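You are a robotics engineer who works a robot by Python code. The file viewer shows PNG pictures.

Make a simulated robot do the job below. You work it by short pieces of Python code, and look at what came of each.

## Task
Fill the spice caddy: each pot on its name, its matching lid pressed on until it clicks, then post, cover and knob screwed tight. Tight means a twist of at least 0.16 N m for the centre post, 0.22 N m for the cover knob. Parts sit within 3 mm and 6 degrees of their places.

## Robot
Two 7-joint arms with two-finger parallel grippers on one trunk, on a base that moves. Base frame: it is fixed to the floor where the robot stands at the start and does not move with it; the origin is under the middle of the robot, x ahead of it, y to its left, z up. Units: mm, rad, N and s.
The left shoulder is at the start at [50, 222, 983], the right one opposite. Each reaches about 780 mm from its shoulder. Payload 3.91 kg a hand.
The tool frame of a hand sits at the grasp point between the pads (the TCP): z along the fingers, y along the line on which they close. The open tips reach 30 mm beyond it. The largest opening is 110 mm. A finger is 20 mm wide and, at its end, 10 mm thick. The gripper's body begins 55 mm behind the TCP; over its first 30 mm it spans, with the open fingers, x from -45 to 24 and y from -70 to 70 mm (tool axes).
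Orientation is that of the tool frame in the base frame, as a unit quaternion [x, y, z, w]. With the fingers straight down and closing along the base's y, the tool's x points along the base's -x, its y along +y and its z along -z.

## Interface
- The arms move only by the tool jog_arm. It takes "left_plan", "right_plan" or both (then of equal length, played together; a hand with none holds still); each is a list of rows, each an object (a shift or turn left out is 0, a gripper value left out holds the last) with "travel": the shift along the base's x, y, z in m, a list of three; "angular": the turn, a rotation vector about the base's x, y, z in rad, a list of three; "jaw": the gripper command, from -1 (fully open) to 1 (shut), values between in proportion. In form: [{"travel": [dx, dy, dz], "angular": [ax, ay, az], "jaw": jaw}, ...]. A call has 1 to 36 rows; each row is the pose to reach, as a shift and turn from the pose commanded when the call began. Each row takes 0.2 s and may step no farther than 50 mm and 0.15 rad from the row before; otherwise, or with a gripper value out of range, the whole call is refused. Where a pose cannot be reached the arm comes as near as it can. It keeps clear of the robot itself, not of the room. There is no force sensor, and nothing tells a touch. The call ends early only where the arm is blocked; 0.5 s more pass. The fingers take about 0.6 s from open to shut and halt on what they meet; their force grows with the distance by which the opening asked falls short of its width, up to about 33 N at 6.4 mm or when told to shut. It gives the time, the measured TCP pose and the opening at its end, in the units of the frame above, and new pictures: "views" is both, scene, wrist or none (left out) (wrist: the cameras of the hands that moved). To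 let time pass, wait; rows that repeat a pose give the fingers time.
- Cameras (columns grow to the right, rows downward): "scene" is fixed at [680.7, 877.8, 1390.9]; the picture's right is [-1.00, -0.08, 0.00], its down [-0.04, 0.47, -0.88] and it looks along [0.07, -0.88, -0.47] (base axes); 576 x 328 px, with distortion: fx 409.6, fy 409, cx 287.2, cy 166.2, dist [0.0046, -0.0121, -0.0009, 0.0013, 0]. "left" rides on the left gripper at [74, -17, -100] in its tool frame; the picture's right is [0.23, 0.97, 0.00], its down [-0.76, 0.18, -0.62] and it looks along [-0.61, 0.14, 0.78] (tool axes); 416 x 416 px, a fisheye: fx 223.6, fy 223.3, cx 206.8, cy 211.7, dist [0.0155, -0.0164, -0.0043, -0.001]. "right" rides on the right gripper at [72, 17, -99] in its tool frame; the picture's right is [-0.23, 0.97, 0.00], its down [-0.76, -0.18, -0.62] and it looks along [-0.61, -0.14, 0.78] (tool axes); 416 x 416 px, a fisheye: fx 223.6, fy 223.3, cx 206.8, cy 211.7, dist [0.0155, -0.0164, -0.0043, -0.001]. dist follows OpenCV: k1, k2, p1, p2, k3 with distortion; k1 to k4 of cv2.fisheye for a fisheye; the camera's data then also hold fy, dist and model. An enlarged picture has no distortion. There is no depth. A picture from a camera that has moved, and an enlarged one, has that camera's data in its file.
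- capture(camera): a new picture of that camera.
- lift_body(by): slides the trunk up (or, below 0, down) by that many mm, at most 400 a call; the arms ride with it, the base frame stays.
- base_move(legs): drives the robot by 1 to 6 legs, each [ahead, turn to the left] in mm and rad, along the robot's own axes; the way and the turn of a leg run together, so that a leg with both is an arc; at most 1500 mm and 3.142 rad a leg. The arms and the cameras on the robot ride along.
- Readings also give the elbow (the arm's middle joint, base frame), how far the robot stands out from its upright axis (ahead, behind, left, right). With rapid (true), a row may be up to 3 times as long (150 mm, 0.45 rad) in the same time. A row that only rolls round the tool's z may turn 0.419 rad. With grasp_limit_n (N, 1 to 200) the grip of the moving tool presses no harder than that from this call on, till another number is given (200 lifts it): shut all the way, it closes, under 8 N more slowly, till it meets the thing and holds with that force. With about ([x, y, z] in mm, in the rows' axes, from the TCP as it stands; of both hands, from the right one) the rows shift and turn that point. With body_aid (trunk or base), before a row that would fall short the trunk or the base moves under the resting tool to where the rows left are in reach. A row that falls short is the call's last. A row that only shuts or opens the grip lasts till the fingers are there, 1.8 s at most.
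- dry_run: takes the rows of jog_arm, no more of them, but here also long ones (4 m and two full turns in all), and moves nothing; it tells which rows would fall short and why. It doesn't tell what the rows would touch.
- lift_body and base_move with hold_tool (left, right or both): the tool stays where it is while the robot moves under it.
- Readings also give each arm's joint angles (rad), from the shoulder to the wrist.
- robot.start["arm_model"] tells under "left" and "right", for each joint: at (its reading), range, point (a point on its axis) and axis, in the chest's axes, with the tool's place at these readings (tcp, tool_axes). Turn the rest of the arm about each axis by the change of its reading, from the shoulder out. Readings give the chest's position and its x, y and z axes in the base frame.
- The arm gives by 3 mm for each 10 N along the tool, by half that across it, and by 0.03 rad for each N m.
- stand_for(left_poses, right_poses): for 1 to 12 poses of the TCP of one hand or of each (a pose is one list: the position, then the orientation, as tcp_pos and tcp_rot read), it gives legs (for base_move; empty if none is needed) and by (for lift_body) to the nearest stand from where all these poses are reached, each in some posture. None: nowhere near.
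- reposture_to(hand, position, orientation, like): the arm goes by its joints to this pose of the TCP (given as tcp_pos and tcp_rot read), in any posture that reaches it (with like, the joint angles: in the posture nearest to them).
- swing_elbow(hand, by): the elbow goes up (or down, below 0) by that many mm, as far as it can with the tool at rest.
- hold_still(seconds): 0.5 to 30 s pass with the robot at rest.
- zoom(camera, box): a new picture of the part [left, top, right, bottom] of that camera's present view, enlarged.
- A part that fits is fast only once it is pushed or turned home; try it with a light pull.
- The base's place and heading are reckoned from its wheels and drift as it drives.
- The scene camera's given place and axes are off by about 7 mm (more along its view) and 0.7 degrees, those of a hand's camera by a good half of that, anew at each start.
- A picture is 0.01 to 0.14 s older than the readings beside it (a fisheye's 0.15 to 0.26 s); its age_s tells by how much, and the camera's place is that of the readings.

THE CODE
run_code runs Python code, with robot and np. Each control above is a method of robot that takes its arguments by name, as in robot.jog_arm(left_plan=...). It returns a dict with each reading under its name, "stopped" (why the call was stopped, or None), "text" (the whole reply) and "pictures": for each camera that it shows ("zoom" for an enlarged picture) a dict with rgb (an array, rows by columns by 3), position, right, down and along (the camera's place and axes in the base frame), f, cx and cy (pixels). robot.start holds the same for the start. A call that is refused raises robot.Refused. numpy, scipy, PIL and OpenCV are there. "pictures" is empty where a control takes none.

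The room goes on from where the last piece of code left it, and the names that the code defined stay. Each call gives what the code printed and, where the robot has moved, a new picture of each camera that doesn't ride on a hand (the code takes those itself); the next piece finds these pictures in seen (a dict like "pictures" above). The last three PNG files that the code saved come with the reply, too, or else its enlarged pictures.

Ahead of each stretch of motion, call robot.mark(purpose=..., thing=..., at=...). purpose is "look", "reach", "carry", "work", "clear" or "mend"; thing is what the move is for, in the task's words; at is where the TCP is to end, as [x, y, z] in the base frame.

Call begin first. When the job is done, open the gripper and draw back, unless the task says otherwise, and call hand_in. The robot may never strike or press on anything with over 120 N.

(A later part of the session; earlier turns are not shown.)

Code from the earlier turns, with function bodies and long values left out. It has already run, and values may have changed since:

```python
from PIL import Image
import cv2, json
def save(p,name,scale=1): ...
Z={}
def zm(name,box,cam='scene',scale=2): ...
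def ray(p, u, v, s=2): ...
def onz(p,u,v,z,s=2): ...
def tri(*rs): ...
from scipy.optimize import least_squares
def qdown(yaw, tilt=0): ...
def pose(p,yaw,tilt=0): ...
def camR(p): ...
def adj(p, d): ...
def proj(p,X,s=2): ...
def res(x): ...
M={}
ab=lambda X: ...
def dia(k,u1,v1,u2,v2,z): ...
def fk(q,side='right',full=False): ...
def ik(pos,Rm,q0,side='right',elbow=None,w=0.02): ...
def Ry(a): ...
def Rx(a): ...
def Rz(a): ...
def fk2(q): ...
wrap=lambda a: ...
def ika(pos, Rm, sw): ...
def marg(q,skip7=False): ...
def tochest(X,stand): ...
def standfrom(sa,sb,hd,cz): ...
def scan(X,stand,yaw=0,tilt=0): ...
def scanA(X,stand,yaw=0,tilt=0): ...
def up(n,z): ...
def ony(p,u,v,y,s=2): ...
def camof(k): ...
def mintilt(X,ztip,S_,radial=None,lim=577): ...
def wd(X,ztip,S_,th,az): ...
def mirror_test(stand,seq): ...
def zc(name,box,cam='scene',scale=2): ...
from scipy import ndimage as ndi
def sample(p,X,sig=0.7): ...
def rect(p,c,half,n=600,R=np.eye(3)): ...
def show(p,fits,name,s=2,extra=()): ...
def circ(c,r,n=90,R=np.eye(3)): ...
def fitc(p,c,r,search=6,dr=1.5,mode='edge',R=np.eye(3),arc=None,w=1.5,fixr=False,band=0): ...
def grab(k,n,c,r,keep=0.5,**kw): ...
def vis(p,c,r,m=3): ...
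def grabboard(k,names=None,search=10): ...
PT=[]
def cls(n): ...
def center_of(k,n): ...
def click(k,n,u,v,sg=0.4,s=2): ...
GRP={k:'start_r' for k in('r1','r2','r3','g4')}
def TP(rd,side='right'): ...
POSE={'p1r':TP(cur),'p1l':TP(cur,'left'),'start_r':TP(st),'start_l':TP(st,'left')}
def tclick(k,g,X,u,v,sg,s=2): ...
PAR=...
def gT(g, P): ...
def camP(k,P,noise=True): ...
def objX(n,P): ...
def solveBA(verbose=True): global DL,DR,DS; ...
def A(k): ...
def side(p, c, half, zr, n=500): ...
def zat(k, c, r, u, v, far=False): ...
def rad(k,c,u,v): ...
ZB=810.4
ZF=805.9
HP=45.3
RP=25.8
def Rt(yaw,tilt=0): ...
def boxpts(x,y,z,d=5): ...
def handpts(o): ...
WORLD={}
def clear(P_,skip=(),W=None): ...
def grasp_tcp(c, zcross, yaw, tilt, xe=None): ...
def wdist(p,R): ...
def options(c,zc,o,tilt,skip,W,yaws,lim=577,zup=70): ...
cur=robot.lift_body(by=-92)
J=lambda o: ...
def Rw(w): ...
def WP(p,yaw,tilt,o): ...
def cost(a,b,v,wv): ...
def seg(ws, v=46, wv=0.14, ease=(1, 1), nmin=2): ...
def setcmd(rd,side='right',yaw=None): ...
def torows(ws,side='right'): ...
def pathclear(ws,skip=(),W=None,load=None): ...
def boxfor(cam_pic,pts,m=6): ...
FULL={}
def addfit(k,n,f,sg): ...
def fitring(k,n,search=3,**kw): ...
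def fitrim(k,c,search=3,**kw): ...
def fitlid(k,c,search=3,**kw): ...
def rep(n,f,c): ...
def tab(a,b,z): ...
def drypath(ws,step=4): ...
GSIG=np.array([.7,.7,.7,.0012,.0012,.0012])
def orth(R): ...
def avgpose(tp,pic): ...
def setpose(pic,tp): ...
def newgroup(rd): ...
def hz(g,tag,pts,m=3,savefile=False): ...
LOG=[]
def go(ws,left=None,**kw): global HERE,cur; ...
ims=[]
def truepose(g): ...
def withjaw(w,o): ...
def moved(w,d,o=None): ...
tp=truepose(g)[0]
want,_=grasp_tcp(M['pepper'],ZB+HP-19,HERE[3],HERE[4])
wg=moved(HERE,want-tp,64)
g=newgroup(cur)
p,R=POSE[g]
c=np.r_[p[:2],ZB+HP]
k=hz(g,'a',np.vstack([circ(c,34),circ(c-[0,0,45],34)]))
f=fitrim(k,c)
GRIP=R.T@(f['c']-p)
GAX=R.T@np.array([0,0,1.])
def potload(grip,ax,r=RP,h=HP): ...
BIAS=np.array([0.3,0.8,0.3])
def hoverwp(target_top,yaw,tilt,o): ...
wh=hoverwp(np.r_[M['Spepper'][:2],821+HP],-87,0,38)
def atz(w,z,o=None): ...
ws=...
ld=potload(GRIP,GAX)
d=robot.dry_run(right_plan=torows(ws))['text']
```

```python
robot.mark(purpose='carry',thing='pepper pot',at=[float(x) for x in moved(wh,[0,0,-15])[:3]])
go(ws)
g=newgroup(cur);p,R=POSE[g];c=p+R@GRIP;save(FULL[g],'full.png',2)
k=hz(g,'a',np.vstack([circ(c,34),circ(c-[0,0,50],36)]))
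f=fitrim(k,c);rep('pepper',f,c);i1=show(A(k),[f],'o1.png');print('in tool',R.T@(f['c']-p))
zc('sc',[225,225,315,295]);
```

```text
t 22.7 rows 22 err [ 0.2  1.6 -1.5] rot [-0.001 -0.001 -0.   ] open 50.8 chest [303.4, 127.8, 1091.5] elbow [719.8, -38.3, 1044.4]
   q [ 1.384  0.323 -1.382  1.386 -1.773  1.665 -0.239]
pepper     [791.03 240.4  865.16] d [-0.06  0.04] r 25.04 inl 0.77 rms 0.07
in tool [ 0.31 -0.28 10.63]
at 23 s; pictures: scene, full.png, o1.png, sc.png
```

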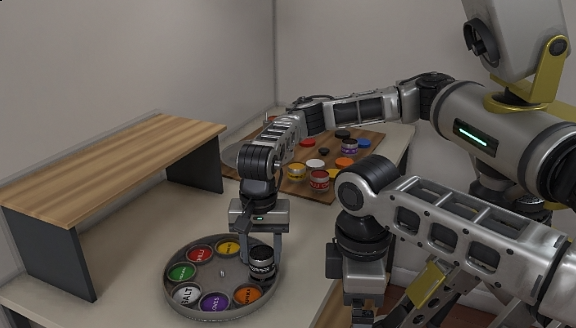

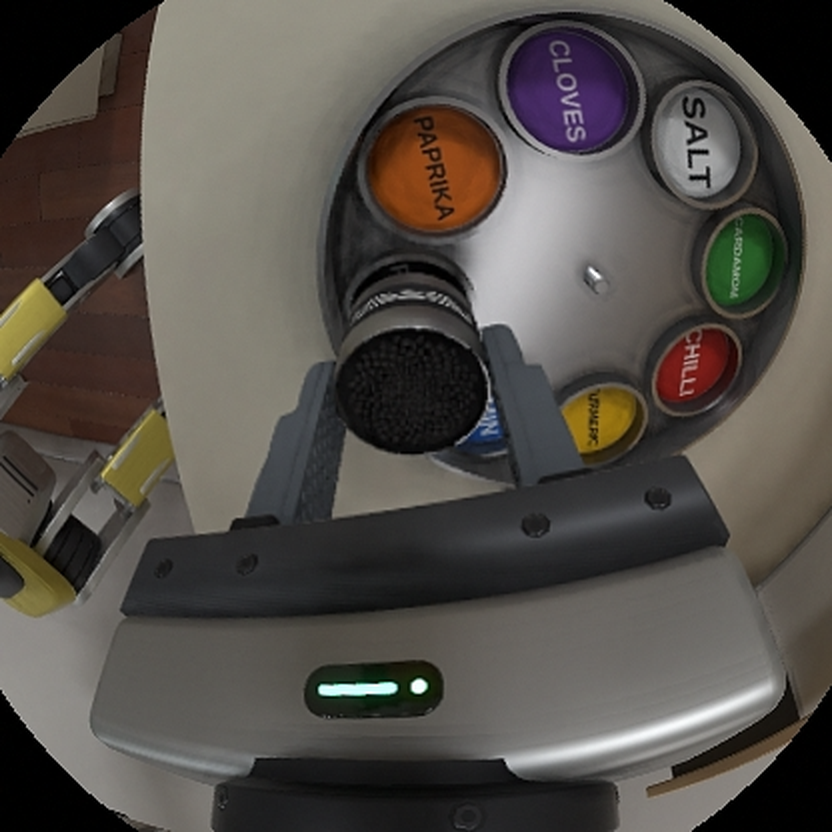

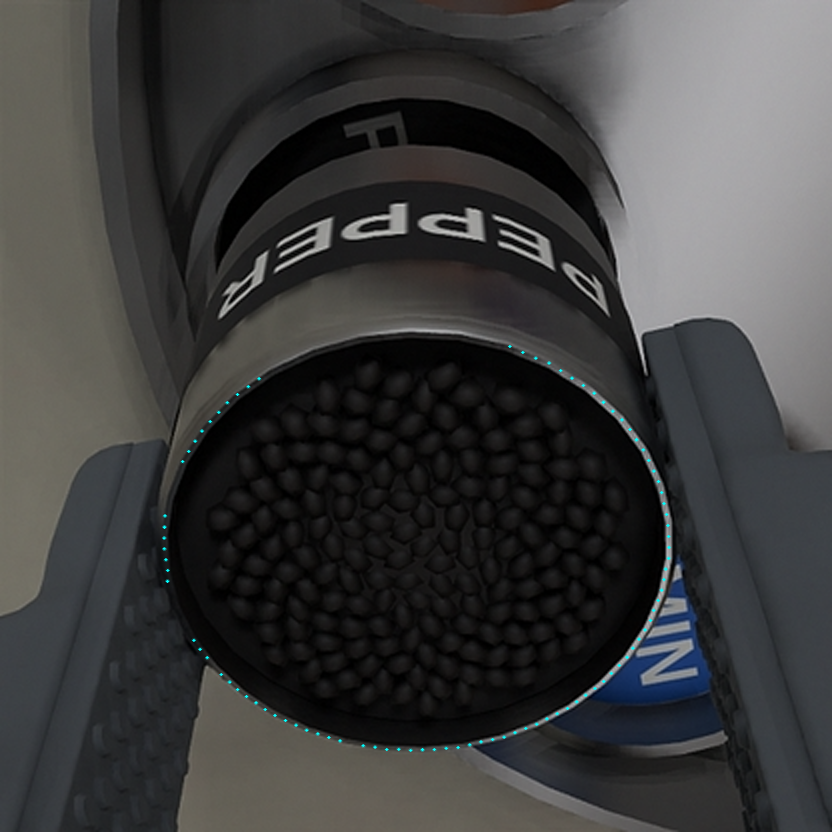

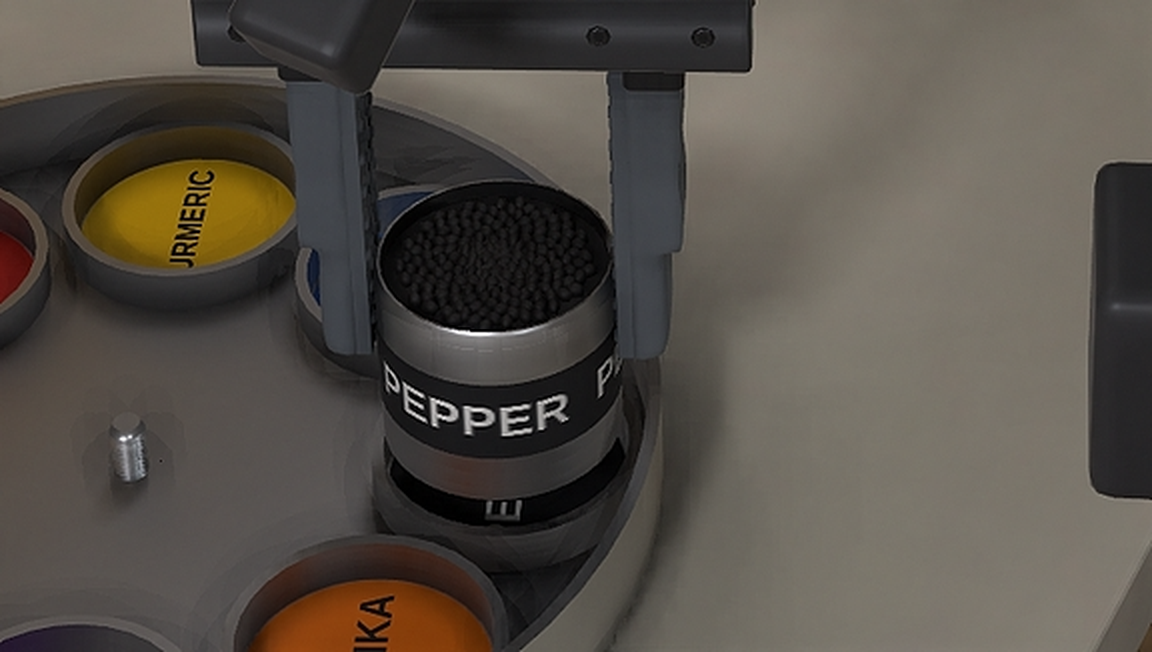

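```python
def solvegroup(g,extra=None):
    obs_=[o for o in PT if GRP.get(o[0])==g];key='g_'+g
    def f(d):
        P=dict(PAR);P[key]=d;r=[]
        C={k:camP(k,P) for k in {o[0] for o in obs_}}
        for k,n,u,v,sg in obs_:
            X=M[n];p_=C[k];o,dd=ray(p_,u,v,1);w=X-o;r.append((w-dd*(w@dd))/sg)
        return np.r_[np.concatenate(r),d/(GSIG*1.3)]
    s=least_squares(f,np.zeros(6),x_scale=GSIG,loss='soft_l1',f_scale=2);PAR[key]=s.x
    with np.printoptions(precision=4):print('group',s.x,'res',np.round(np.linalg.norm(s.fun[:-6].reshape(-1,3),axis=1)*[o[-1] for o in obs_],2))
def sheet(ims,name='o1.png',cols=4):
    ims=list(ims)
    while len(ims)%cols and len(ims)>cols: ims.append(np.zeros_like(ims[0]))
    Image.fromarray(np.vstack([np.hstack(ims[i:i+cols]) for i in range(0,len(ims),cols)])).save(name)
def lookrings(g,names):
    ims=[]
    for n in names:
        n='S'+n;k=hz(g,n,circ(M[n],34));f=fitring(k,n,2.5);rep(n,f,M[n]);addfit(k,n,f,.08);ims.append(show(A(k),[f],'o1.png',1))
    return ims
sheet(lookrings(g,['paprika','cloves','salt','cardamom','chilli','turmeric']),cols=3)
solvegroup(g)
p,R=truepose(g);top=p+R@GRIP;bot=top-R@GAX*HP;print('top',top,'bottom',bot,'target',M['Spepper'],'true-cmd',p-HERE[:3])
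show(A(g+'a'),[],'o2.png',2,extra=[(circ(bot,25.5),(255,0,0)),(circ(M['Spepper'],26.5),(0,255,0))]);
show(A('sc'),[],'o3.png',2,extra=[(circ(bot,25.5),(255,0,0)),(circ(top,25.5),(255,0,0)),(circ(M['Spepper'],26.5),(0,255,0))]);
```

```text
Spaprika   [811.67 301.87 815.75] d [-0.42  1.97] r 26.84 inl 0.99 rms 0.08
Scloves    [866.13 328.38 815.75] d [-3.11  1.  ] r 26.79 inl 1.00 rms 0.07
Ssalt      [931.26 305.4  815.75] d [ 2.18 -1.  ] r 28.03 inl 0.25 rms 0.18
Scardamom  [955.03 251.98 815.75] d [-1.52  2.73] r 27.51 inl 0.48 rms 0.17
Schilli    [932.72 190.91 815.75] d [-2.85  1.49] r 27.16 inl 0.48 rms 0.18
Sturmeric  [876.27 164.   815.75] d [-2.15  2.06] r 27.27 inl 0.31 rms 0.18
group [ 0.0558 -1.089   7.4717  0.0004 -0.0006 -0.0023] res [0.08 0.09]
top [791.15 239.27 872.64] bottom [791.14 239.31 827.34] target [791.11 240.07 815.75] true-cmd [0.32 0.01 6.64]
at 23 s; pictures: o1.png, o2.png, o3.png
```

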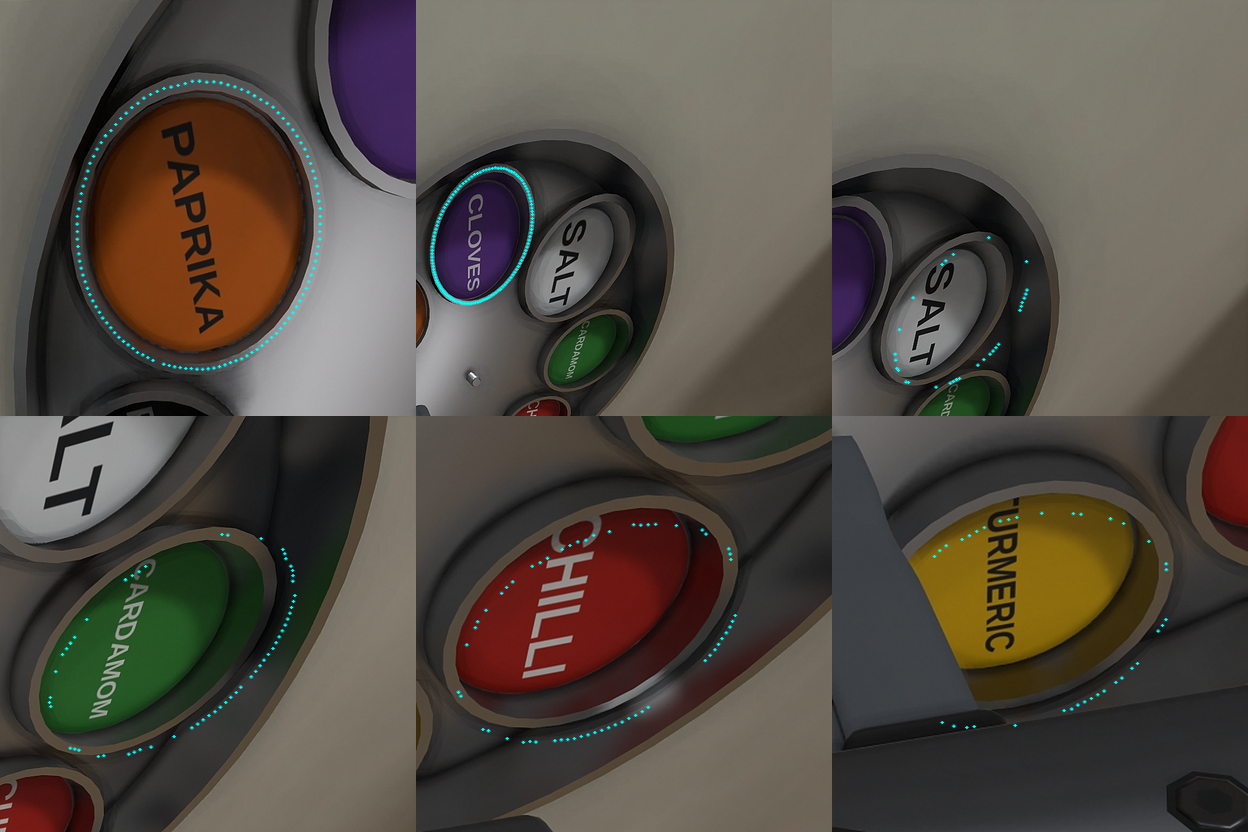

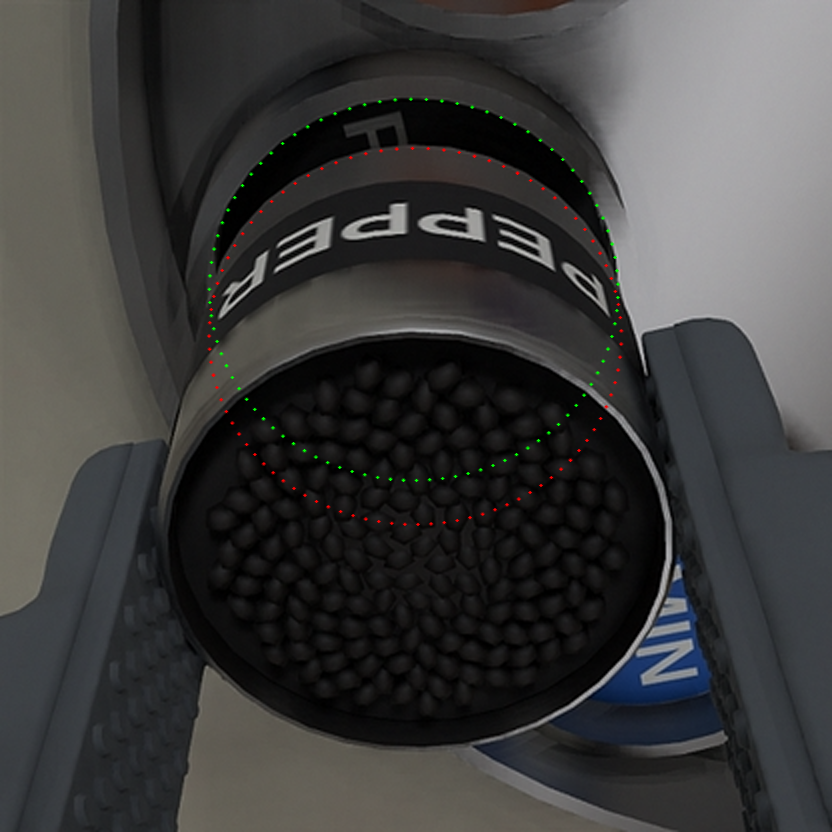

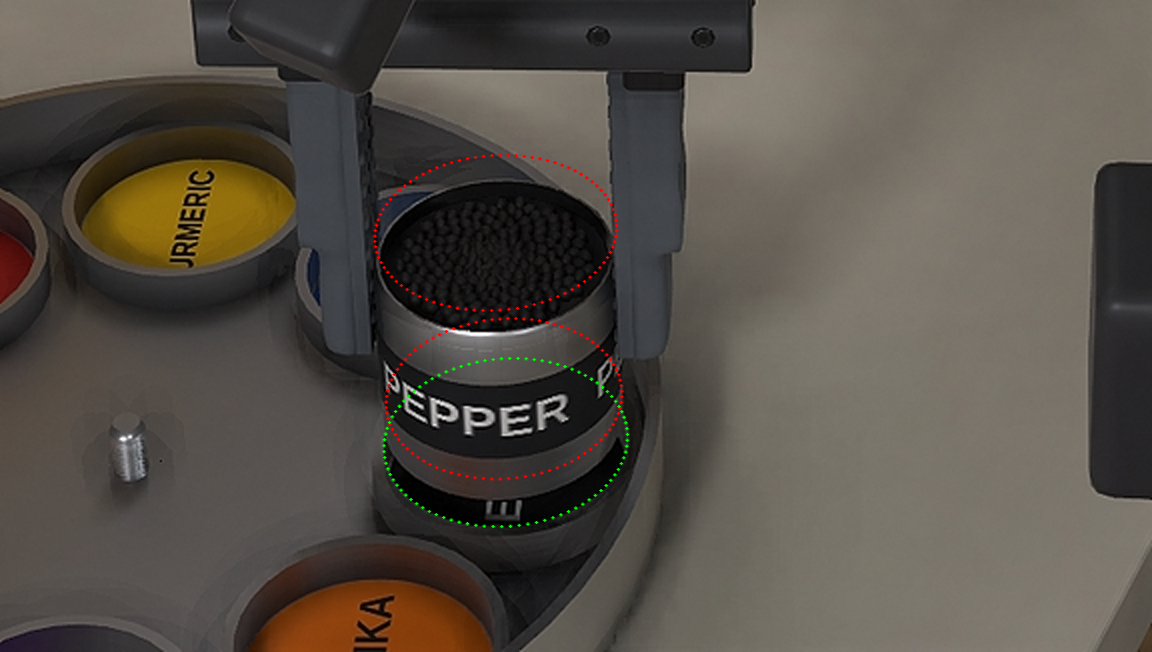

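```python
print(Z[g+'a']['age_s'],Z['sc']['age_s'],[l[1]['time'] for l in LOG])
PT[:]=[o for o in PT if GRP.get(o[0])!=g];PAR.pop('g_'+g);POSE.pop(g)
for k in [k for k in GRP if GRP[k]==g]: GRP.pop(k)
cur=robot.hold_still(seconds=0.5);print(cur['time'],cur['right_tcp_pos'])
g=newgroup(cur);p,R=POSE[g];c=p+R@GRIP
k=hz(g,'a',np.vstack([circ(c,34),circ(c-[0,0,50],36)]))
sheet(lookrings(g,['paprika','cloves','salt','cardamom','chilli','turmeric']),cols=3)
solvegroup(g);zc('sc',[225,225,315,295])
p,R=truepose(g);top=p+R@GRIP;bot=top-R@GAX*HP;print('top',top,'bottom',bot,'target',M['Spepper'],'true-cmd',p-HERE[:3])
show(A(g+'a'),[],'o2.png',2,extra=[(circ(bot,25.5),(255,0,0)),(circ(M['Spepper'],26.5),(0,255,0))]);
show(A('sc'),[],'o3.png',2,extra=[(circ(bot,25.5),(255,0,0)),(circ(top,25.5),(255,0,0)),(circ(M['Spepper'],26.5),(0,255,0))]);
sheet([np.array(Image.open('o1.png'))],'o1.png')
```

```text
0.202 0.108 [16.4, 17.9, 22.7]
23.2 [791.0, 240.3, 875.3]
Spaprika   [811.56 300.69 815.75] d [-0.54  0.78] r 27.98 inl 0.98 rms 0.08
Scloves    [868.3  328.34 815.75] d [-0.94  0.96] r 27.90 inl 1.00 rms 0.07
Ssalt      [927.98 307.53 815.75] d [-1.1   1.13] r 27.84 inl 0.86 rms 0.10
Scardamom  [955.5  250.55 815.75] d [-1.05  1.3 ] r 27.87 inl 0.98 rms 0.07
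Schilli    [934.87 190.66 815.75] d [-0.7   1.25] r 27.95 inl 1.00 rms 0.06
Sturmeric  [877.99 163.05 815.75] d [-0.43  1.1 ] r 27.92 inl 0.58 rms 0.07
group [ 0.4718 -0.8583  0.3829  0.0016 -0.0007 -0.0018] res [0.13 0.09 0.07 0.04 0.08]
top [791.33 239.25 865.76] bottom [791.32 239.34 820.46] target [791.11 240.07 815.75] true-cmd [ 0.5  -0.03 -0.24]
at 23 s; pictures: scene, o2.png, o3.png, o1.png
```

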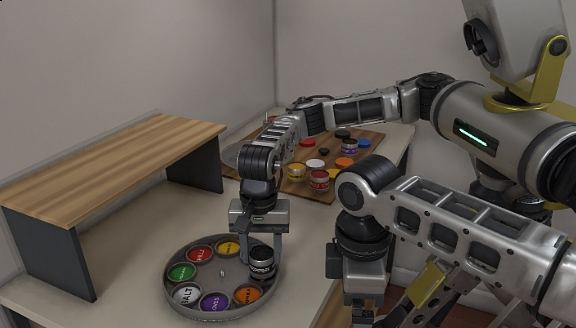

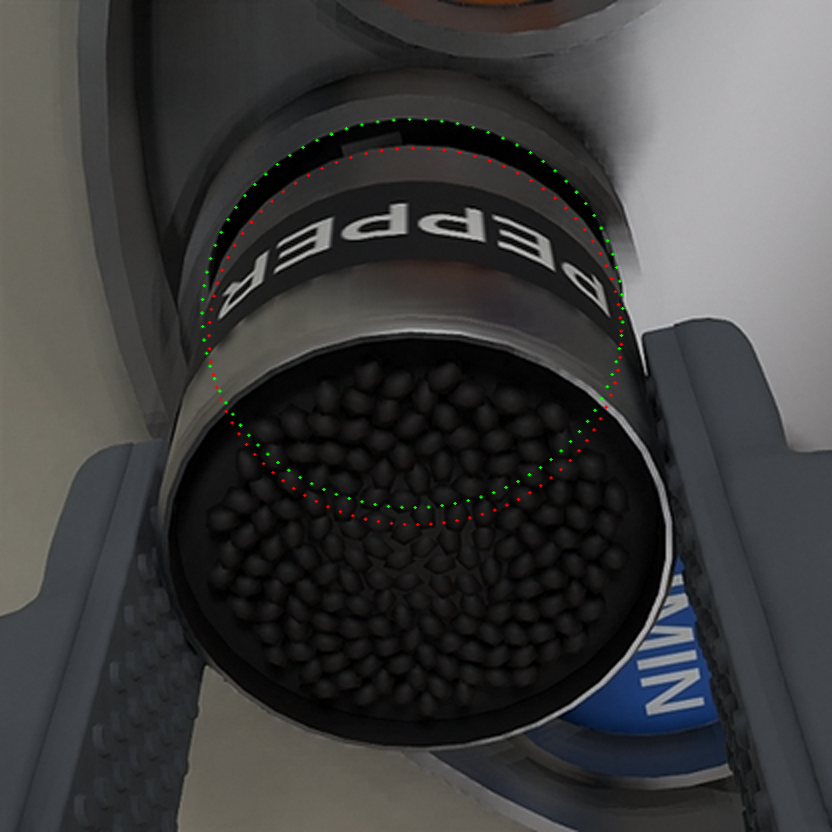

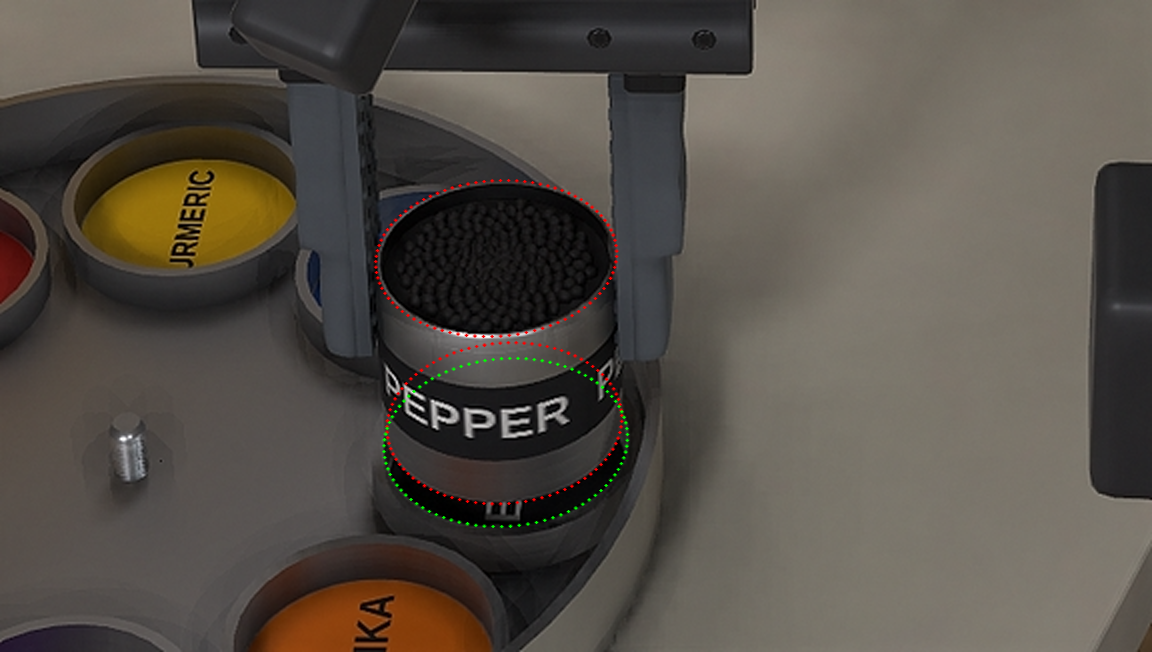

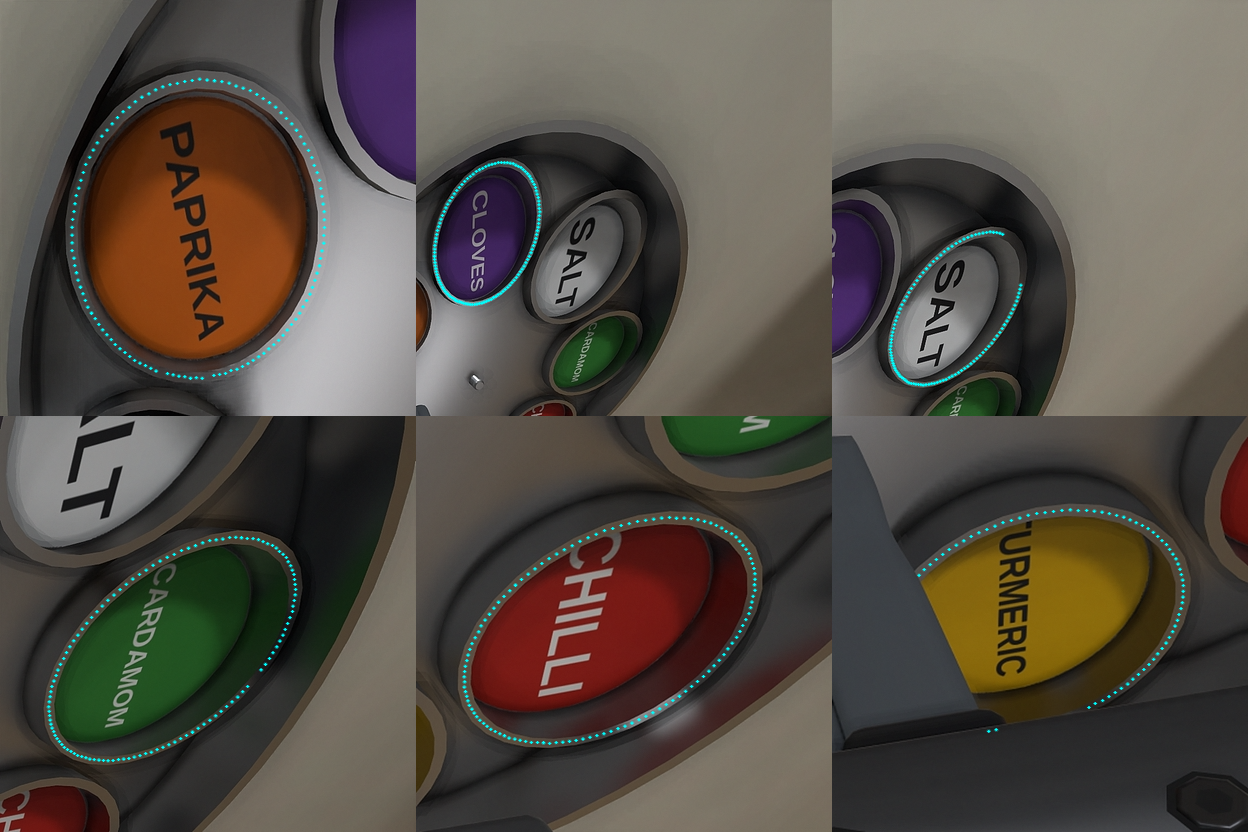

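```python
dxy=np.r_[(M['Spepper']-bot)[:2],0];dz=ZF-bot[2]-0.2
w1=moved(HERE,dxy+[0,0,-2]);w2=moved(HERE,dxy+[0,0,dz*0.6]);w3=moved(HERE,dxy+[0,0,dz])
go([w1,w2,w3,w3])
g=newgroup(cur);p,R=POSE[g];c=p+R@GRIP
k=hz(g,'a',np.vstack([circ(c,34),circ(c-[0,0,45],36)]));f=fitrim(k,c);rep('pepper',f,c);print('in tool',R.T@(f['c']-p))
lookrings(g,['paprika','cloves','cardamom','chilli']);solvegroup(g);zc('sc',[225,225,315,295])
p,R=truepose(g);top=p+R@GRIP;bot=top-R@GAX*HP;print('top',top,'bottom',bot,'target',M['Spepper'],'true-cmd',p-HERE[:3])
show(A(g+'a'),[f],'o2.png',2,extra=[(circ(M['Spepper'],26.5),(0,255,0))]);
show(A('sc'),[],'o3.png',2,extra=[(circ(top,25.5),(255,0,0))]);
```

```text
t 24.2 rows 4 err [-0.2 -0.1  0.4] rot [-0.001 -0.001  0.001] open 50.8 chest [303.2, 127.9, 1091.6] elbow [717.4, -39.0, 1034.8]
   q [ 1.361  0.323 -1.395  1.382 -1.789  1.641 -0.243]
pepper     [789.88 240.22 851.58] d [-0.06  0.14] r 25.02 inl 0.73 rms 0.06
in tool [ 0.4  -0.27 10.63]
Spaprika   [811.33 300.69 815.75] d [-0.77  0.78] r 28.08 inl 0.97 rms 0.07
Scloves    [868.37 328.36 815.75] d [-0.87  0.98] r 28.01 inl 1.00 rms 0.07
Scardamom  [955.82 250.21 815.75] d [-0.73  0.95] r 27.98 inl 0.96 rms 0.07
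Schilli    [934.96 190.24 815.75] d [-0.61  0.82] r 28.03 inl 1.00 rms 0.06
group [ 0.7523 -0.8487 -0.1173  0.0005 -0.0003 -0.0009] res [0.07 0.09 0.02 0.03]
top [790.69 239.24 851.46] bottom [790.67 239.28 806.16] target [791.11 240.07 815.75] true-cmd [ 0.07 -0.75  0.22]
at 24 s; pictures: scene, sc.png, o2.png, o3.png
```

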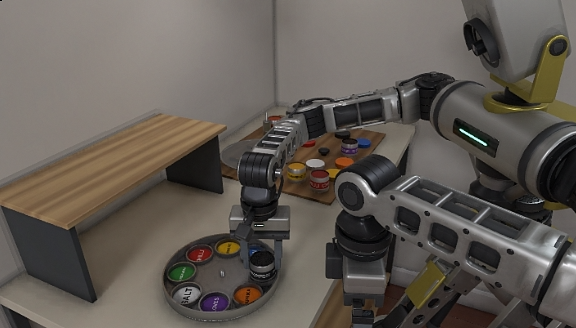

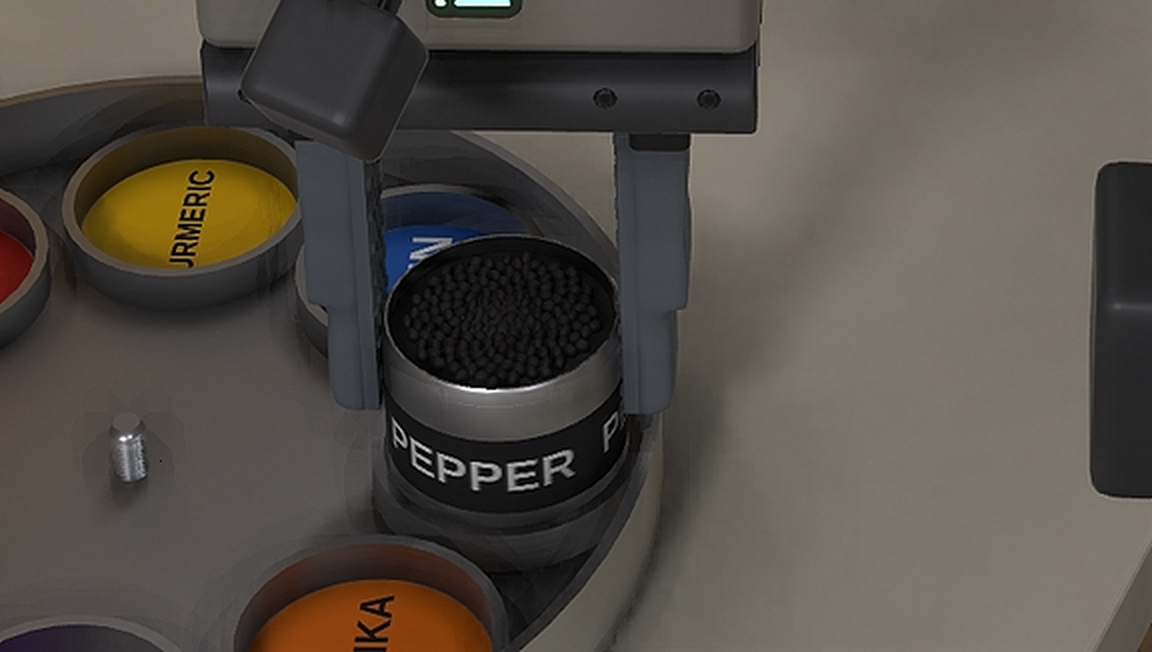

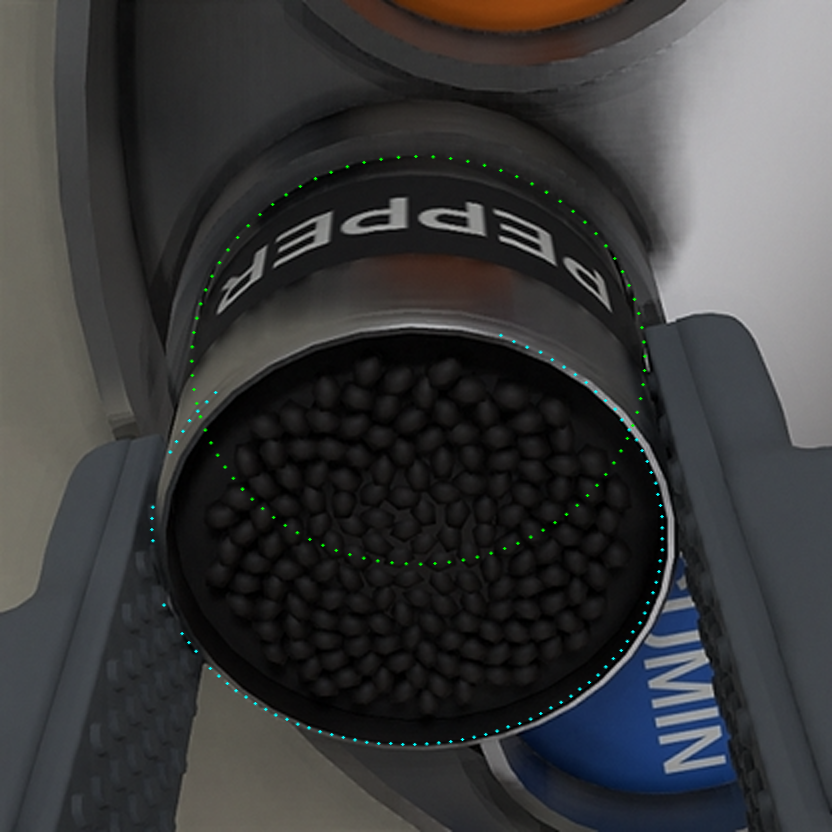

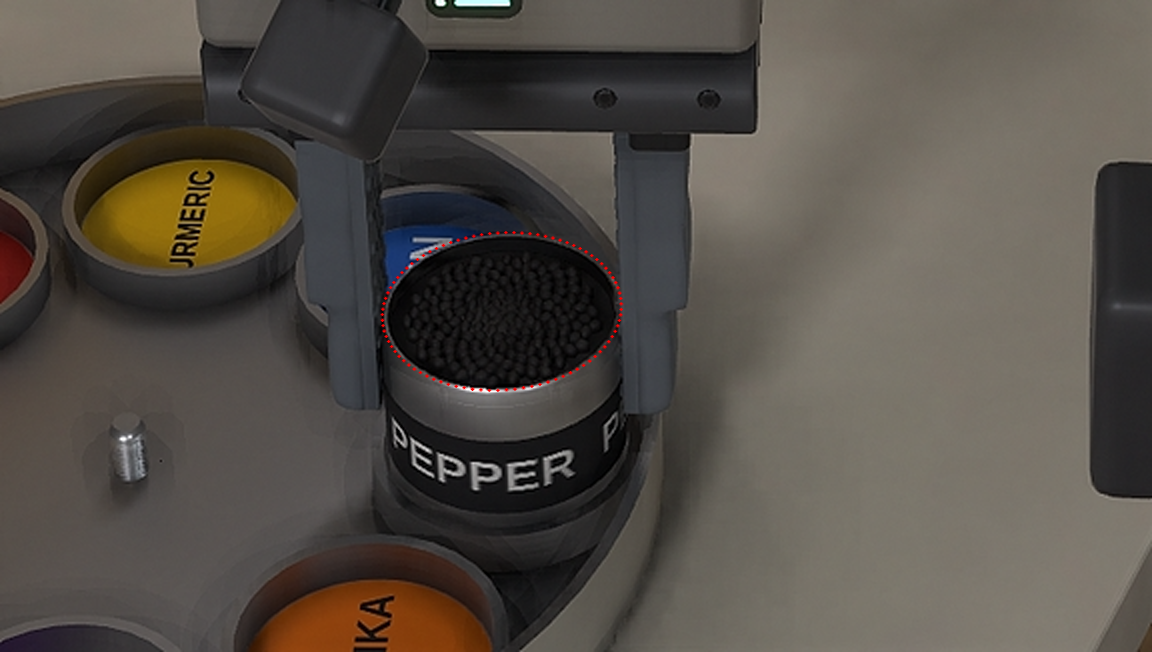

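```python
RP=25.5;BIAS=np.array([0.3,0.2,0.2])
PLACED={'pepper':bot[:2].copy()};WORLD['pepper']=(bot[:2].copy(),RP,ZF+HP)
def blend(a,b,pts,zs,o=None,fr=None):
    # waypoints from a to b through plan points, with yaw and tilt shared out along the way
    P_=[a[:2]]+[np.array(p)[:2] for p in pts]+[b[:2]];s=np.r_[0,np.cumsum([np.linalg.norm(u-v) for u,v in zip(P_,P_[1:])])];s/=s[-1];out=[]
    for i,(p,z) in enumerate(zip(pts,zs)):
        f=s[i+1] if fr is None else fr[i];w=a+(b-a)*f;w[:2]=p[:2];w[2]=z
        if o is not None:w[5]=o
        out.append(w)
    return out
def vias(X):
    a,b=ab(np.array(X))
    if b>-20: return [tab(745,290,0)]
    return [tab(745,250,0),tab(max(735,0.45*a+0.55*745),min(0.5*b+20,-40),0)]
def plan_pick(n,yaw,tilt,zc,o_open,o_shut,o_rel=61,rise=45,pre=42,zt=None,via=None):
    p,_=grasp_tcp(M[n],zc,np.radians(yaw),np.radians(tilt));wg=WP(p-BIAS,yaw,tilt,o_open)
    a=withjaw(HERE,o_rel);a1=moved(a,[0,0,rise]);b1=moved(wg,[0,0,pre]);zt=zt or max(a1[2],b1[2])+10
    v=vias(M[n]) if via is None else via
    ws=seg([a,moved(a,[0,0,rise*.6]),*blend(a1,b1,v,[zt]*len(v),o_open),b1,moved(wg,[0,0,pre*.5]),wg])
    return [a]+ws+[withjaw(wg,o_shut)]
def check(ws,skip=(),load=None,o=None,sl=slice(None)):
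    w2=[withjaw(w,o) if o else w for w in ws]
    fine=[a+(b-a)*f for a,b in zip(w2,w2[1:]) for f in(0,.5)]+[w2[-1]]
    print('rows',len(ws),'clear',pathclear(fine[sl],skip,load=load),'max reach %.0f'%max(wdist(w[:3],Rw(w)) for w in ws),'min %.0f'%min(wdist(w[:3],Rw(w)) for w in ws))
    tx=robot.dry_run(right_plan=torows(ws))['text'];print(tx);return tx=='every row is in reach'
ws=plan_pick('salt',-85,15,ZB+HP-19,65,38)
print(np.array(ws)*[1,1,1,57.3,57.3,1]);check(ws[:-1])
```

```text
[[ 790.84  239.75  861.87  -87.01    0.     61.  ]
 [ 790.84  239.75  879.49  -87.01    0.     61.  ]
 [ 790.57  220.64  900.57  -86.96    0.37   61.41]
 [ 789.9   177.42  908.25  -86.85    1.21   62.29]
 [ 789.16  133.69  912.49  -86.73    2.06   63.1 ]
 [ 788.33   89.84  915.24  -86.62    2.91   63.83]
 [ 787.39   45.94  917.03  -86.5     3.77   64.45]
 [ 786.27    2.02  918.04  -86.39    4.62   64.88]
 [ 784.63  -41.88  918.25  -86.28    5.48   65.  ]
 [ 780.09  -85.57  918.25  -86.16    6.34   65.  ]
 [ 772.94 -128.92  918.25  -86.05    7.19   65.  ]
 [ 764.26 -172.    918.25  -85.94    8.03   65.  ]
 [ 755.08 -214.97  918.25  -85.82    8.87   65.  ]
 [ 746.39 -258.04  918.25  -85.71    9.72   65.  ]
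 [ 739.24 -301.39  918.25  -85.6    10.58   65.  ]
 [ 734.75 -345.1   918.25  -85.48   11.44   65.  ]
 [ 734.81 -388.97  918.2   -85.36   12.31   65.  ]
 [ 742.83 -432.15  917.51  -85.25   13.18   65.  ]
 [ 754.47 -474.49  915.89  -85.14   14.03   65.  ]
 [ 768.07 -516.02  911.67  -85.03   14.86   65.  ]
 [ 770.59 -523.04  883.83  -85.01   15.     65.  ]
 [ 770.59 -523.04  866.25  -85.01   15.     65.  ]
 [ 770.59 -523.04  866.25  -85.01   15.     38.  ]]
rows 22 clear (4.8, 'pepper', 0) max reach 534 min 347
every row is in reach
at 24 s; pictures: scene
```

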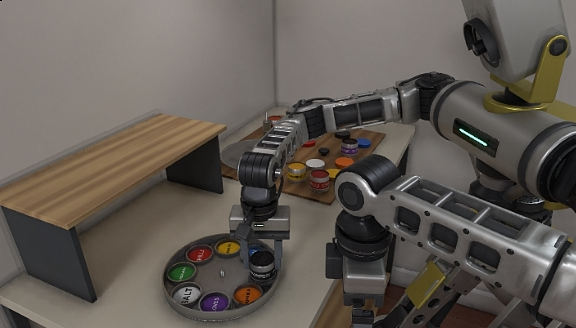

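```python
def plan_pick(n,yaw,tilt,zc,o_open,o_shut,o_rel=61,rise=34,pre=36,zt=None,via=None,xe=None,c=None):
    p,_=grasp_tcp(M[n] if c is None else c,zc,np.radians(yaw),np.radians(tilt),xe);wg=WP(p-BIAS,yaw,tilt,o_open)
    a=withjaw(HERE,o_rel);a1=moved(a,[0,0,rise]);b1=moved(wg,[0,0,pre]);zt=zt or max(a1[2],b1[2])+20
    v=vias(M[n]) if via is None else via
    ws=seg([a1,*blend(a1,b1,v,[zt]*len(v),o_open),b1],ease=(1,1))
    return [a,moved(a,[0,0,12]),a1]+ws+[moved(wg,[0,0,16]),moved(wg,[0,0,3]),wg,withjaw(wg,o_shut)]
def lagged(ws):
    w=np.array([HERE*[1,1,1,1,1,0]+ws[0]*[0,0,0,0,0,1]]+list(ws));x=np.arange(len(w));xi=np.arange(0,len(w)-.99,.25)
    f=np.array([np.interp(xi,x,w[:,j]) for j in range(6)]).T;return list(ndi.uniform_filter1d(f,5,axis=0,mode='nearest')[::2])
def check(ws,skip=(),load=None,o=None,sl=slice(None)):
    w2=[withjaw(w,o) if o else w for w in ws]
    print('rows',len(ws),'clear',pathclear(lagged(w2)[sl],skip,load=load),'reach %.0f..%.0f'%(min(wdist(w[:3],Rw(w)) for w in ws),max(wdist(w[:3],Rw(w)) for w in ws)))
    tx=robot.dry_run(right_plan=torows(ws))['text'];print(tx);return tx=='every row is in reach'
def mark(purpose,thing,w): robot.mark(purpose=purpose,thing=thing,at=[round(float(x),1) for x in w[:3]])
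def inhand_pot(g,tag='a',axis=None):
    # top centre of the held pot in the tool frame, depth from the rim's size
    p,R=truepose(g);c=p+R@GRIP;ax=R@GAX;e1=np.cross([0,1,0],ax);e1/=np.linalg.norm(e1);B_=np.c_[e1,np.cross(ax,e1),ax]
    k=hz(g,tag,np.vstack([circ(c,32),circ(c-ax*50,34)]));f=fitc(A(k),c,25.05,search=3,dr=.8,mode='band',band=0.9,R=B_)
    o=A(k)['position'];c2=o+(f['c']-o)*25.03/f['r'];a_,b_=R.T@(f['c']-p),R.T@(c2-p)
    print('in hand',a_,'by size',b_,'r %.2f inl %.2f rms %.2f'%(f['r'],f['inl'],f['rms']),'was',GRIP);return k,f,a_,b_
def after_grip_pot(n):
    global GRIP,GAX
    g=newgroup(cur);p,R=POSE[g];GAX=R.T@np.array([0,0,1.]);GRIP=R.T@(np.r_[M[n][:2],ZB+HP]-p);GRIP[1]=0
    k,f,a_,b_=inhand_pot(g);GRIP=(a_+b_)/2;WORLD.pop(n);show(A(k),[f],'o1.png');return g
ws=plan_pick('salt',-85,15,ZB+HP-19,65,38)
if check(ws[:-1]):
    mark('clear','pepper pot',ws[2]);go(ws[:1]);mark('reach','salt pot',ws[-1]);go(ws[1:]);g=after_grip_pot('salt')
    zc('sc',[225,225,315,295])
```

```text
rows 25 clear (4.8, 'pepper', 0) reach 347..534
every row is in reach
t 24.8 rows 1 err [-0.9  1.3 -1.1] rot [-0.001 -0.001  0.001] open 60.8 chest [303.3, 127.9, 1091.5] elbow [717.4, -39.0, 1034.8]
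   q [ 1.36   0.323 -1.396  1.381 -1.791  1.639 -0.244]
t 30.4 rows 25 err [-0.2  0.3 -0.9] rot [-0.002  0.     0.001] open 50.7 chest [303.3, 128.5, 1089.6] elbow [508.1, -346.3, 1096.6]
   q [ 1.204  1.698 -1.457  0.981 -1.635  1.276 -1.986]
in hand [-3.31 -0.1  10.95] by size [-4.01 -0.27 11.93] r 24.82 inl 0.81 rms 0.11 was [-1.7   0.   10.51]
at 30 s; pictures: scene, o1.png, sc.png
```

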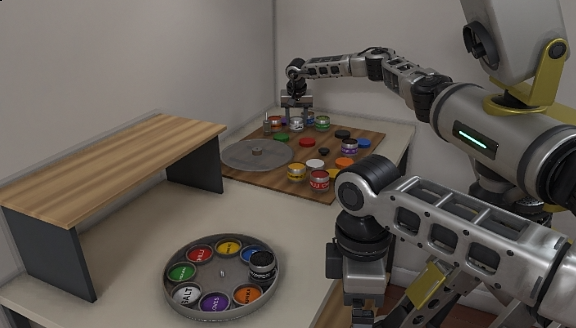

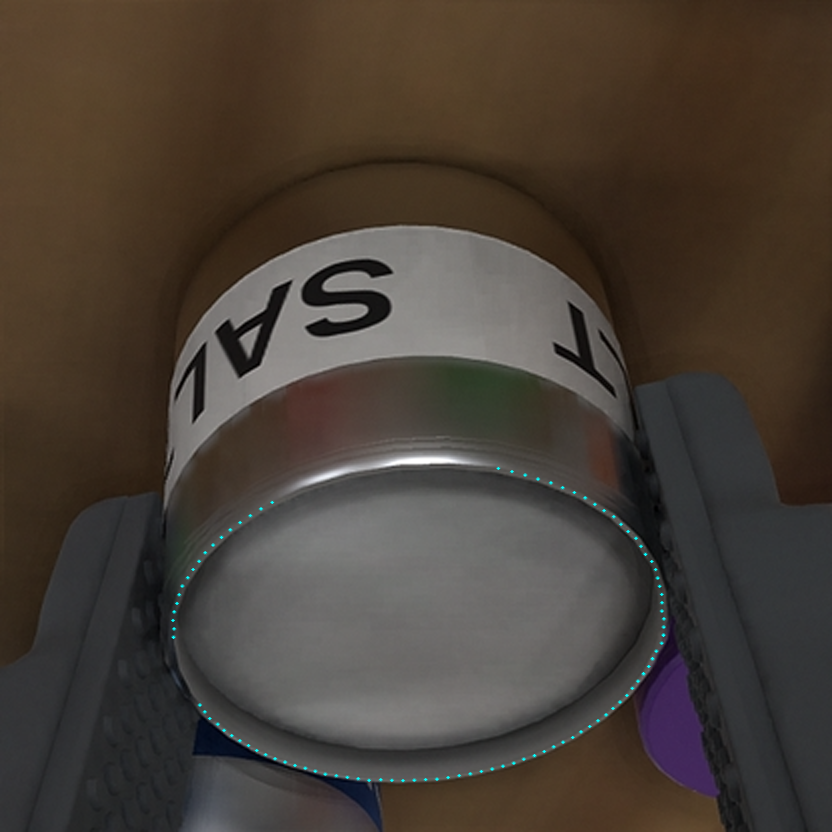

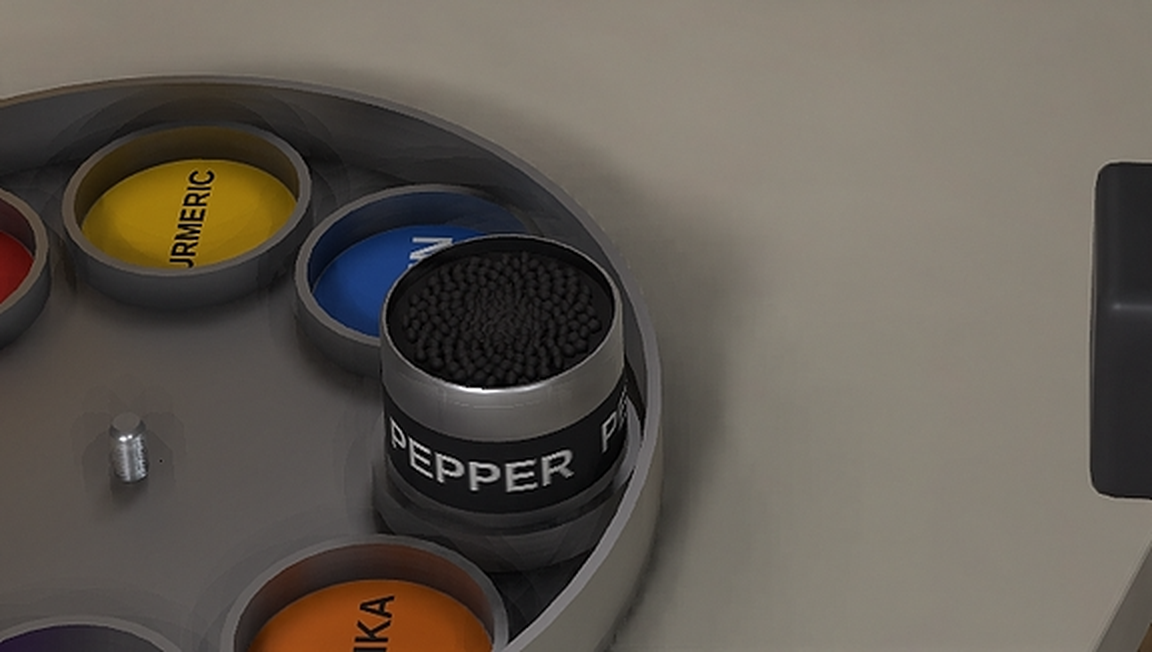

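```python
def basis(ax):
    ax=ax/np.linalg.norm(ax);e1=np.cross([0,1.,0],ax) if abs(ax[1])<.9 else np.cross(ax,[0,0,1.]);e1/=np.linalg.norm(e1);return np.c_[e1,np.cross(ax,e1),ax]
def edgepts(p,c,B_,r,angs,wmm=1.2,pol=0):
    # image edge points next to the circle; pol: +1 brighter outside the ellipse, -1 darker, 0 any
    if '_g' not in p: p['_g']=ndi.gaussian_filter(np.sqrt(p['rgb'].astype(np.float32)+10)*16,(0.8,0.8,0))
    X=lambda a:c+r*np.cos(a)[:,None]*B_[:,0]+r*np.sin(a)[:,None]*B_[:,1]
    uv=proj(p,X(angs),1);tg=proj(p,X(angs+1e-3),1)-uv;nn=np.c_[tg[:,1],-tg[:,0]];nn/=np.linalg.norm(nn,axis=1)[:,None]
    nn*=np.sign(((uv-proj(p,c,1))*nn).sum(1))[:,None]
    ppm=p['f']/((c-p['position'])@p['along']);o=np.arange(-wmm*ppm,wmm*ppm+.01,.1)[:,None]
    def S_(oo):
        q=uv+oo[...,None]*nn;return np.stack([ndi.map_coordinates(p['_g'][...,k],[q[...,1],q[...,0]],order=1,mode='nearest') for k in range(3)],-1)
    d=S_(o+.6)-S_(o-.6);s=np.linalg.norm(d,axis=-1) if pol==0 else pol*d.sum(-1)/1.7
    j=s.argmax(0);st_=s.max(0);h,w=p['rgb'].shape[:2];q=uv+o[j]*nn
    ok=(j>0)&(j<len(o)-1)&(st_>2.0)&(q[:,0]>1)&(q[:,0]<w-2)&(q[:,1]>1)&(q[:,1]<h-2)
    return angs[ok],q[ok],nn[ok],st_[ok],ppm
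def arcs(p,c,B_,which,half,n=40):
    v=B_.T@(p['position']-c);a0=np.arctan2(v[1],v[0])+(0 if which=='near' else np.pi);return a0+np.radians(np.linspace(-half,half,n))
def posefit(p,c,ax,model,free='xyz',wmm=(1.5,.7,.4),prior=None,name=None,s=2):
    # model: list of (depth below c, radius, 'near'/'far', half arc, polarity); free: 'xy','xyz','xyzt'
    c=np.array(c,float);ax=np.array(ax,float);c0=c.copy();ax0=ax.copy()
    for w_ in wmm:
        B_=basis(ax);E=[(m,edgepts(p,c-ax*m[0],B_,m[1],arcs(p,c-ax*m[0],B_,m[2],m[3]),w_,m[4])) for m in model]
        def un(x):
            a2=ax+B_[:,0]*x[3]+B_[:,1]*x[4];return c+B_@x[:3],a2/np.linalg.norm(a2)
        def f(x,split=False):
            c2,a2=un(x);B2=basis(a2);r=[]
            for m,(an,q,nn,st_,ppm) in E:
                X=c2-a2*m[0]+m[1]*(np.cos(an)[:,None]*B2[:,0]+np.sin(an)[:,None]*B2[:,1]);r.append(((proj(p,X,1)-q)*nn).sum(1)/ppm if len(an) else np.zeros(0))
            if split:return r
            return np.r_[np.concatenate(r),((c2-c0)@ax0)*(0.01 if 'z' in free else 100),(a2-ax0)*(1 if 't' in free else 3000)]
        so=least_squares(f,np.zeros(5),loss='cauchy',f_scale=.06,x_scale=[1,1,1,.02,.02]);rs=f(so.x,True);c,ax=un(so.x)
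    info=' '.join('[%d %.2f %.2f]'%((abs(r)<.15).sum(),np.median(r) if len(r) else 0,np.median(abs(r)) if len(r) else 0) for r in rs)
    im=None
    if name is not None:
        im=cv2.resize(p['rgb'],None,fx=s,fy=s,interpolation=cv2.INTER_CUBIC);im=(255*(im/255.)**.75).astype(np.uint8)
        for (m,(an,q,nn,st_,ppm)),r in zip(E,rs):
            for (u,v),e in zip((q+.5)*s-.5,r): cv2.circle(im,(int(round(u*8)),int(round(v*8))),9,(0,255,255) if abs(e)<.15 else (255,0,0),-1,cv2.LINE_AA,3)
        if name: Image.fromarray(im).save(name)
    return c,ax,info,im
def profile(p,c,ax,r,which='near',half=35,rng=(-3,50)):
    B_=basis(ax);d=np.arange(rng[0],rng[1],.05);an=arcs(p,c,B_,which,half,30)
    X=c-ax*d[:,None,None]+r*(np.cos(an)[:,None]*B_[:,0]+np.sin(an)[:,None]*B_[:,1]);I=sample(p,X,0.5)
    gq=np.linalg.norm(np.gradient(np.nanmean(I,1),axis=0),axis=1)*20;pk=[i for i in range(1,len(d)-1) if gq[i]>gq[i-1] and gq[i]>=gq[i+1] and gq[i]>5 and gq[i]==gq[max(0,i-10):i+10].max()]
    return [(round(d[i],2),int(gq[i])) for i in pk]
for gg in('p4','p6','p7'):
    p,R=truepose(gg);c=p+R@np.array([0.3,-0.25,10.63]);print(gg,[(float(a),b) for a,b in profile(A(gg+'a'),c,np.array([0,0,1.]),25.5)])
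p,R=truepose(g);print([(float(a),b) for a,b in profile(A(g+'a'),p+R@GRIP,R@GAX,25.5)])
p,R=truepose('p6');c=p+R@np.array([0.3,-0.25,10.63])
for m in (('near',24.5,1),('far',25.5,0),('far',24.5,1)):
    B_=basis(np.array([0,0,1.]));an,q,nn,s_,ppm=edgepts(A('p6a'),c,B_,m[1],arcs(A('p6a'),c,B_,m[0],60),.6,m[2]);print(m,np.median([np.linalg.norm(onz(A('p6a'),u,v,c[2],1)-c) for u,v in q]))
```

```text
p4 [(-2.1, 92), (-0.8, 162), (1.1, 20), (2.25, 13), (3.0, 15), (3.95, 5), (13.7, 15), (14.9, 33), (21.1, 161), (22.5, 107), (24.7, 98), (25.85, 109), (27.9, 62), (29.0, 92), (35.3, 42), (45.65, 10), (47.45, 7)]
p6 [(-2.0, 98), (-0.75, 173), (1.25, 21), (2.35, 11), (3.2, 22), (5.55, 5), (13.8, 13), (15.05, 25), (21.3, 197), (22.7, 125), (25.0, 111), (26.2, 131), (28.2, 70), (29.4, 108), (35.65, 41), (46.45, 64)]
p7 [(-2.0, 99), (-0.65, 191), (1.3, 27), (3.15, 32), (5.1, 7), (7.5, 5), (13.8, 10), (15.1, 21), (21.4, 191), (22.85, 106), (24.85, 97), (26.2, 120), (28.2, 67), (29.5, 99), (35.65, 22), (36.85, 17), (41.15, 23), (45.05, 5)]
[(-0.4, 274), (0.45, 141), (2.3, 45), (3.05, 31), (13.0, 26), (13.95, 248), (18.7, 82), (20.3, 31), (21.4, 32), (22.95, 23), (24.3, 22), (25.0, 18), (26.1, 33), (26.7, 39), (27.5, 54), (29.25, 82), (34.15, 276), (45.05, 27), (45.9, 17), (48.15, 6), (48.8, 5)]
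('near', 24.5, 1) 24.59126049079276
('far', 25.5, 0) 24.681869640122606
('far', 24.5, 1) 24.621992648202756
at 30 s; pictures: none, as the robot has not moved
```

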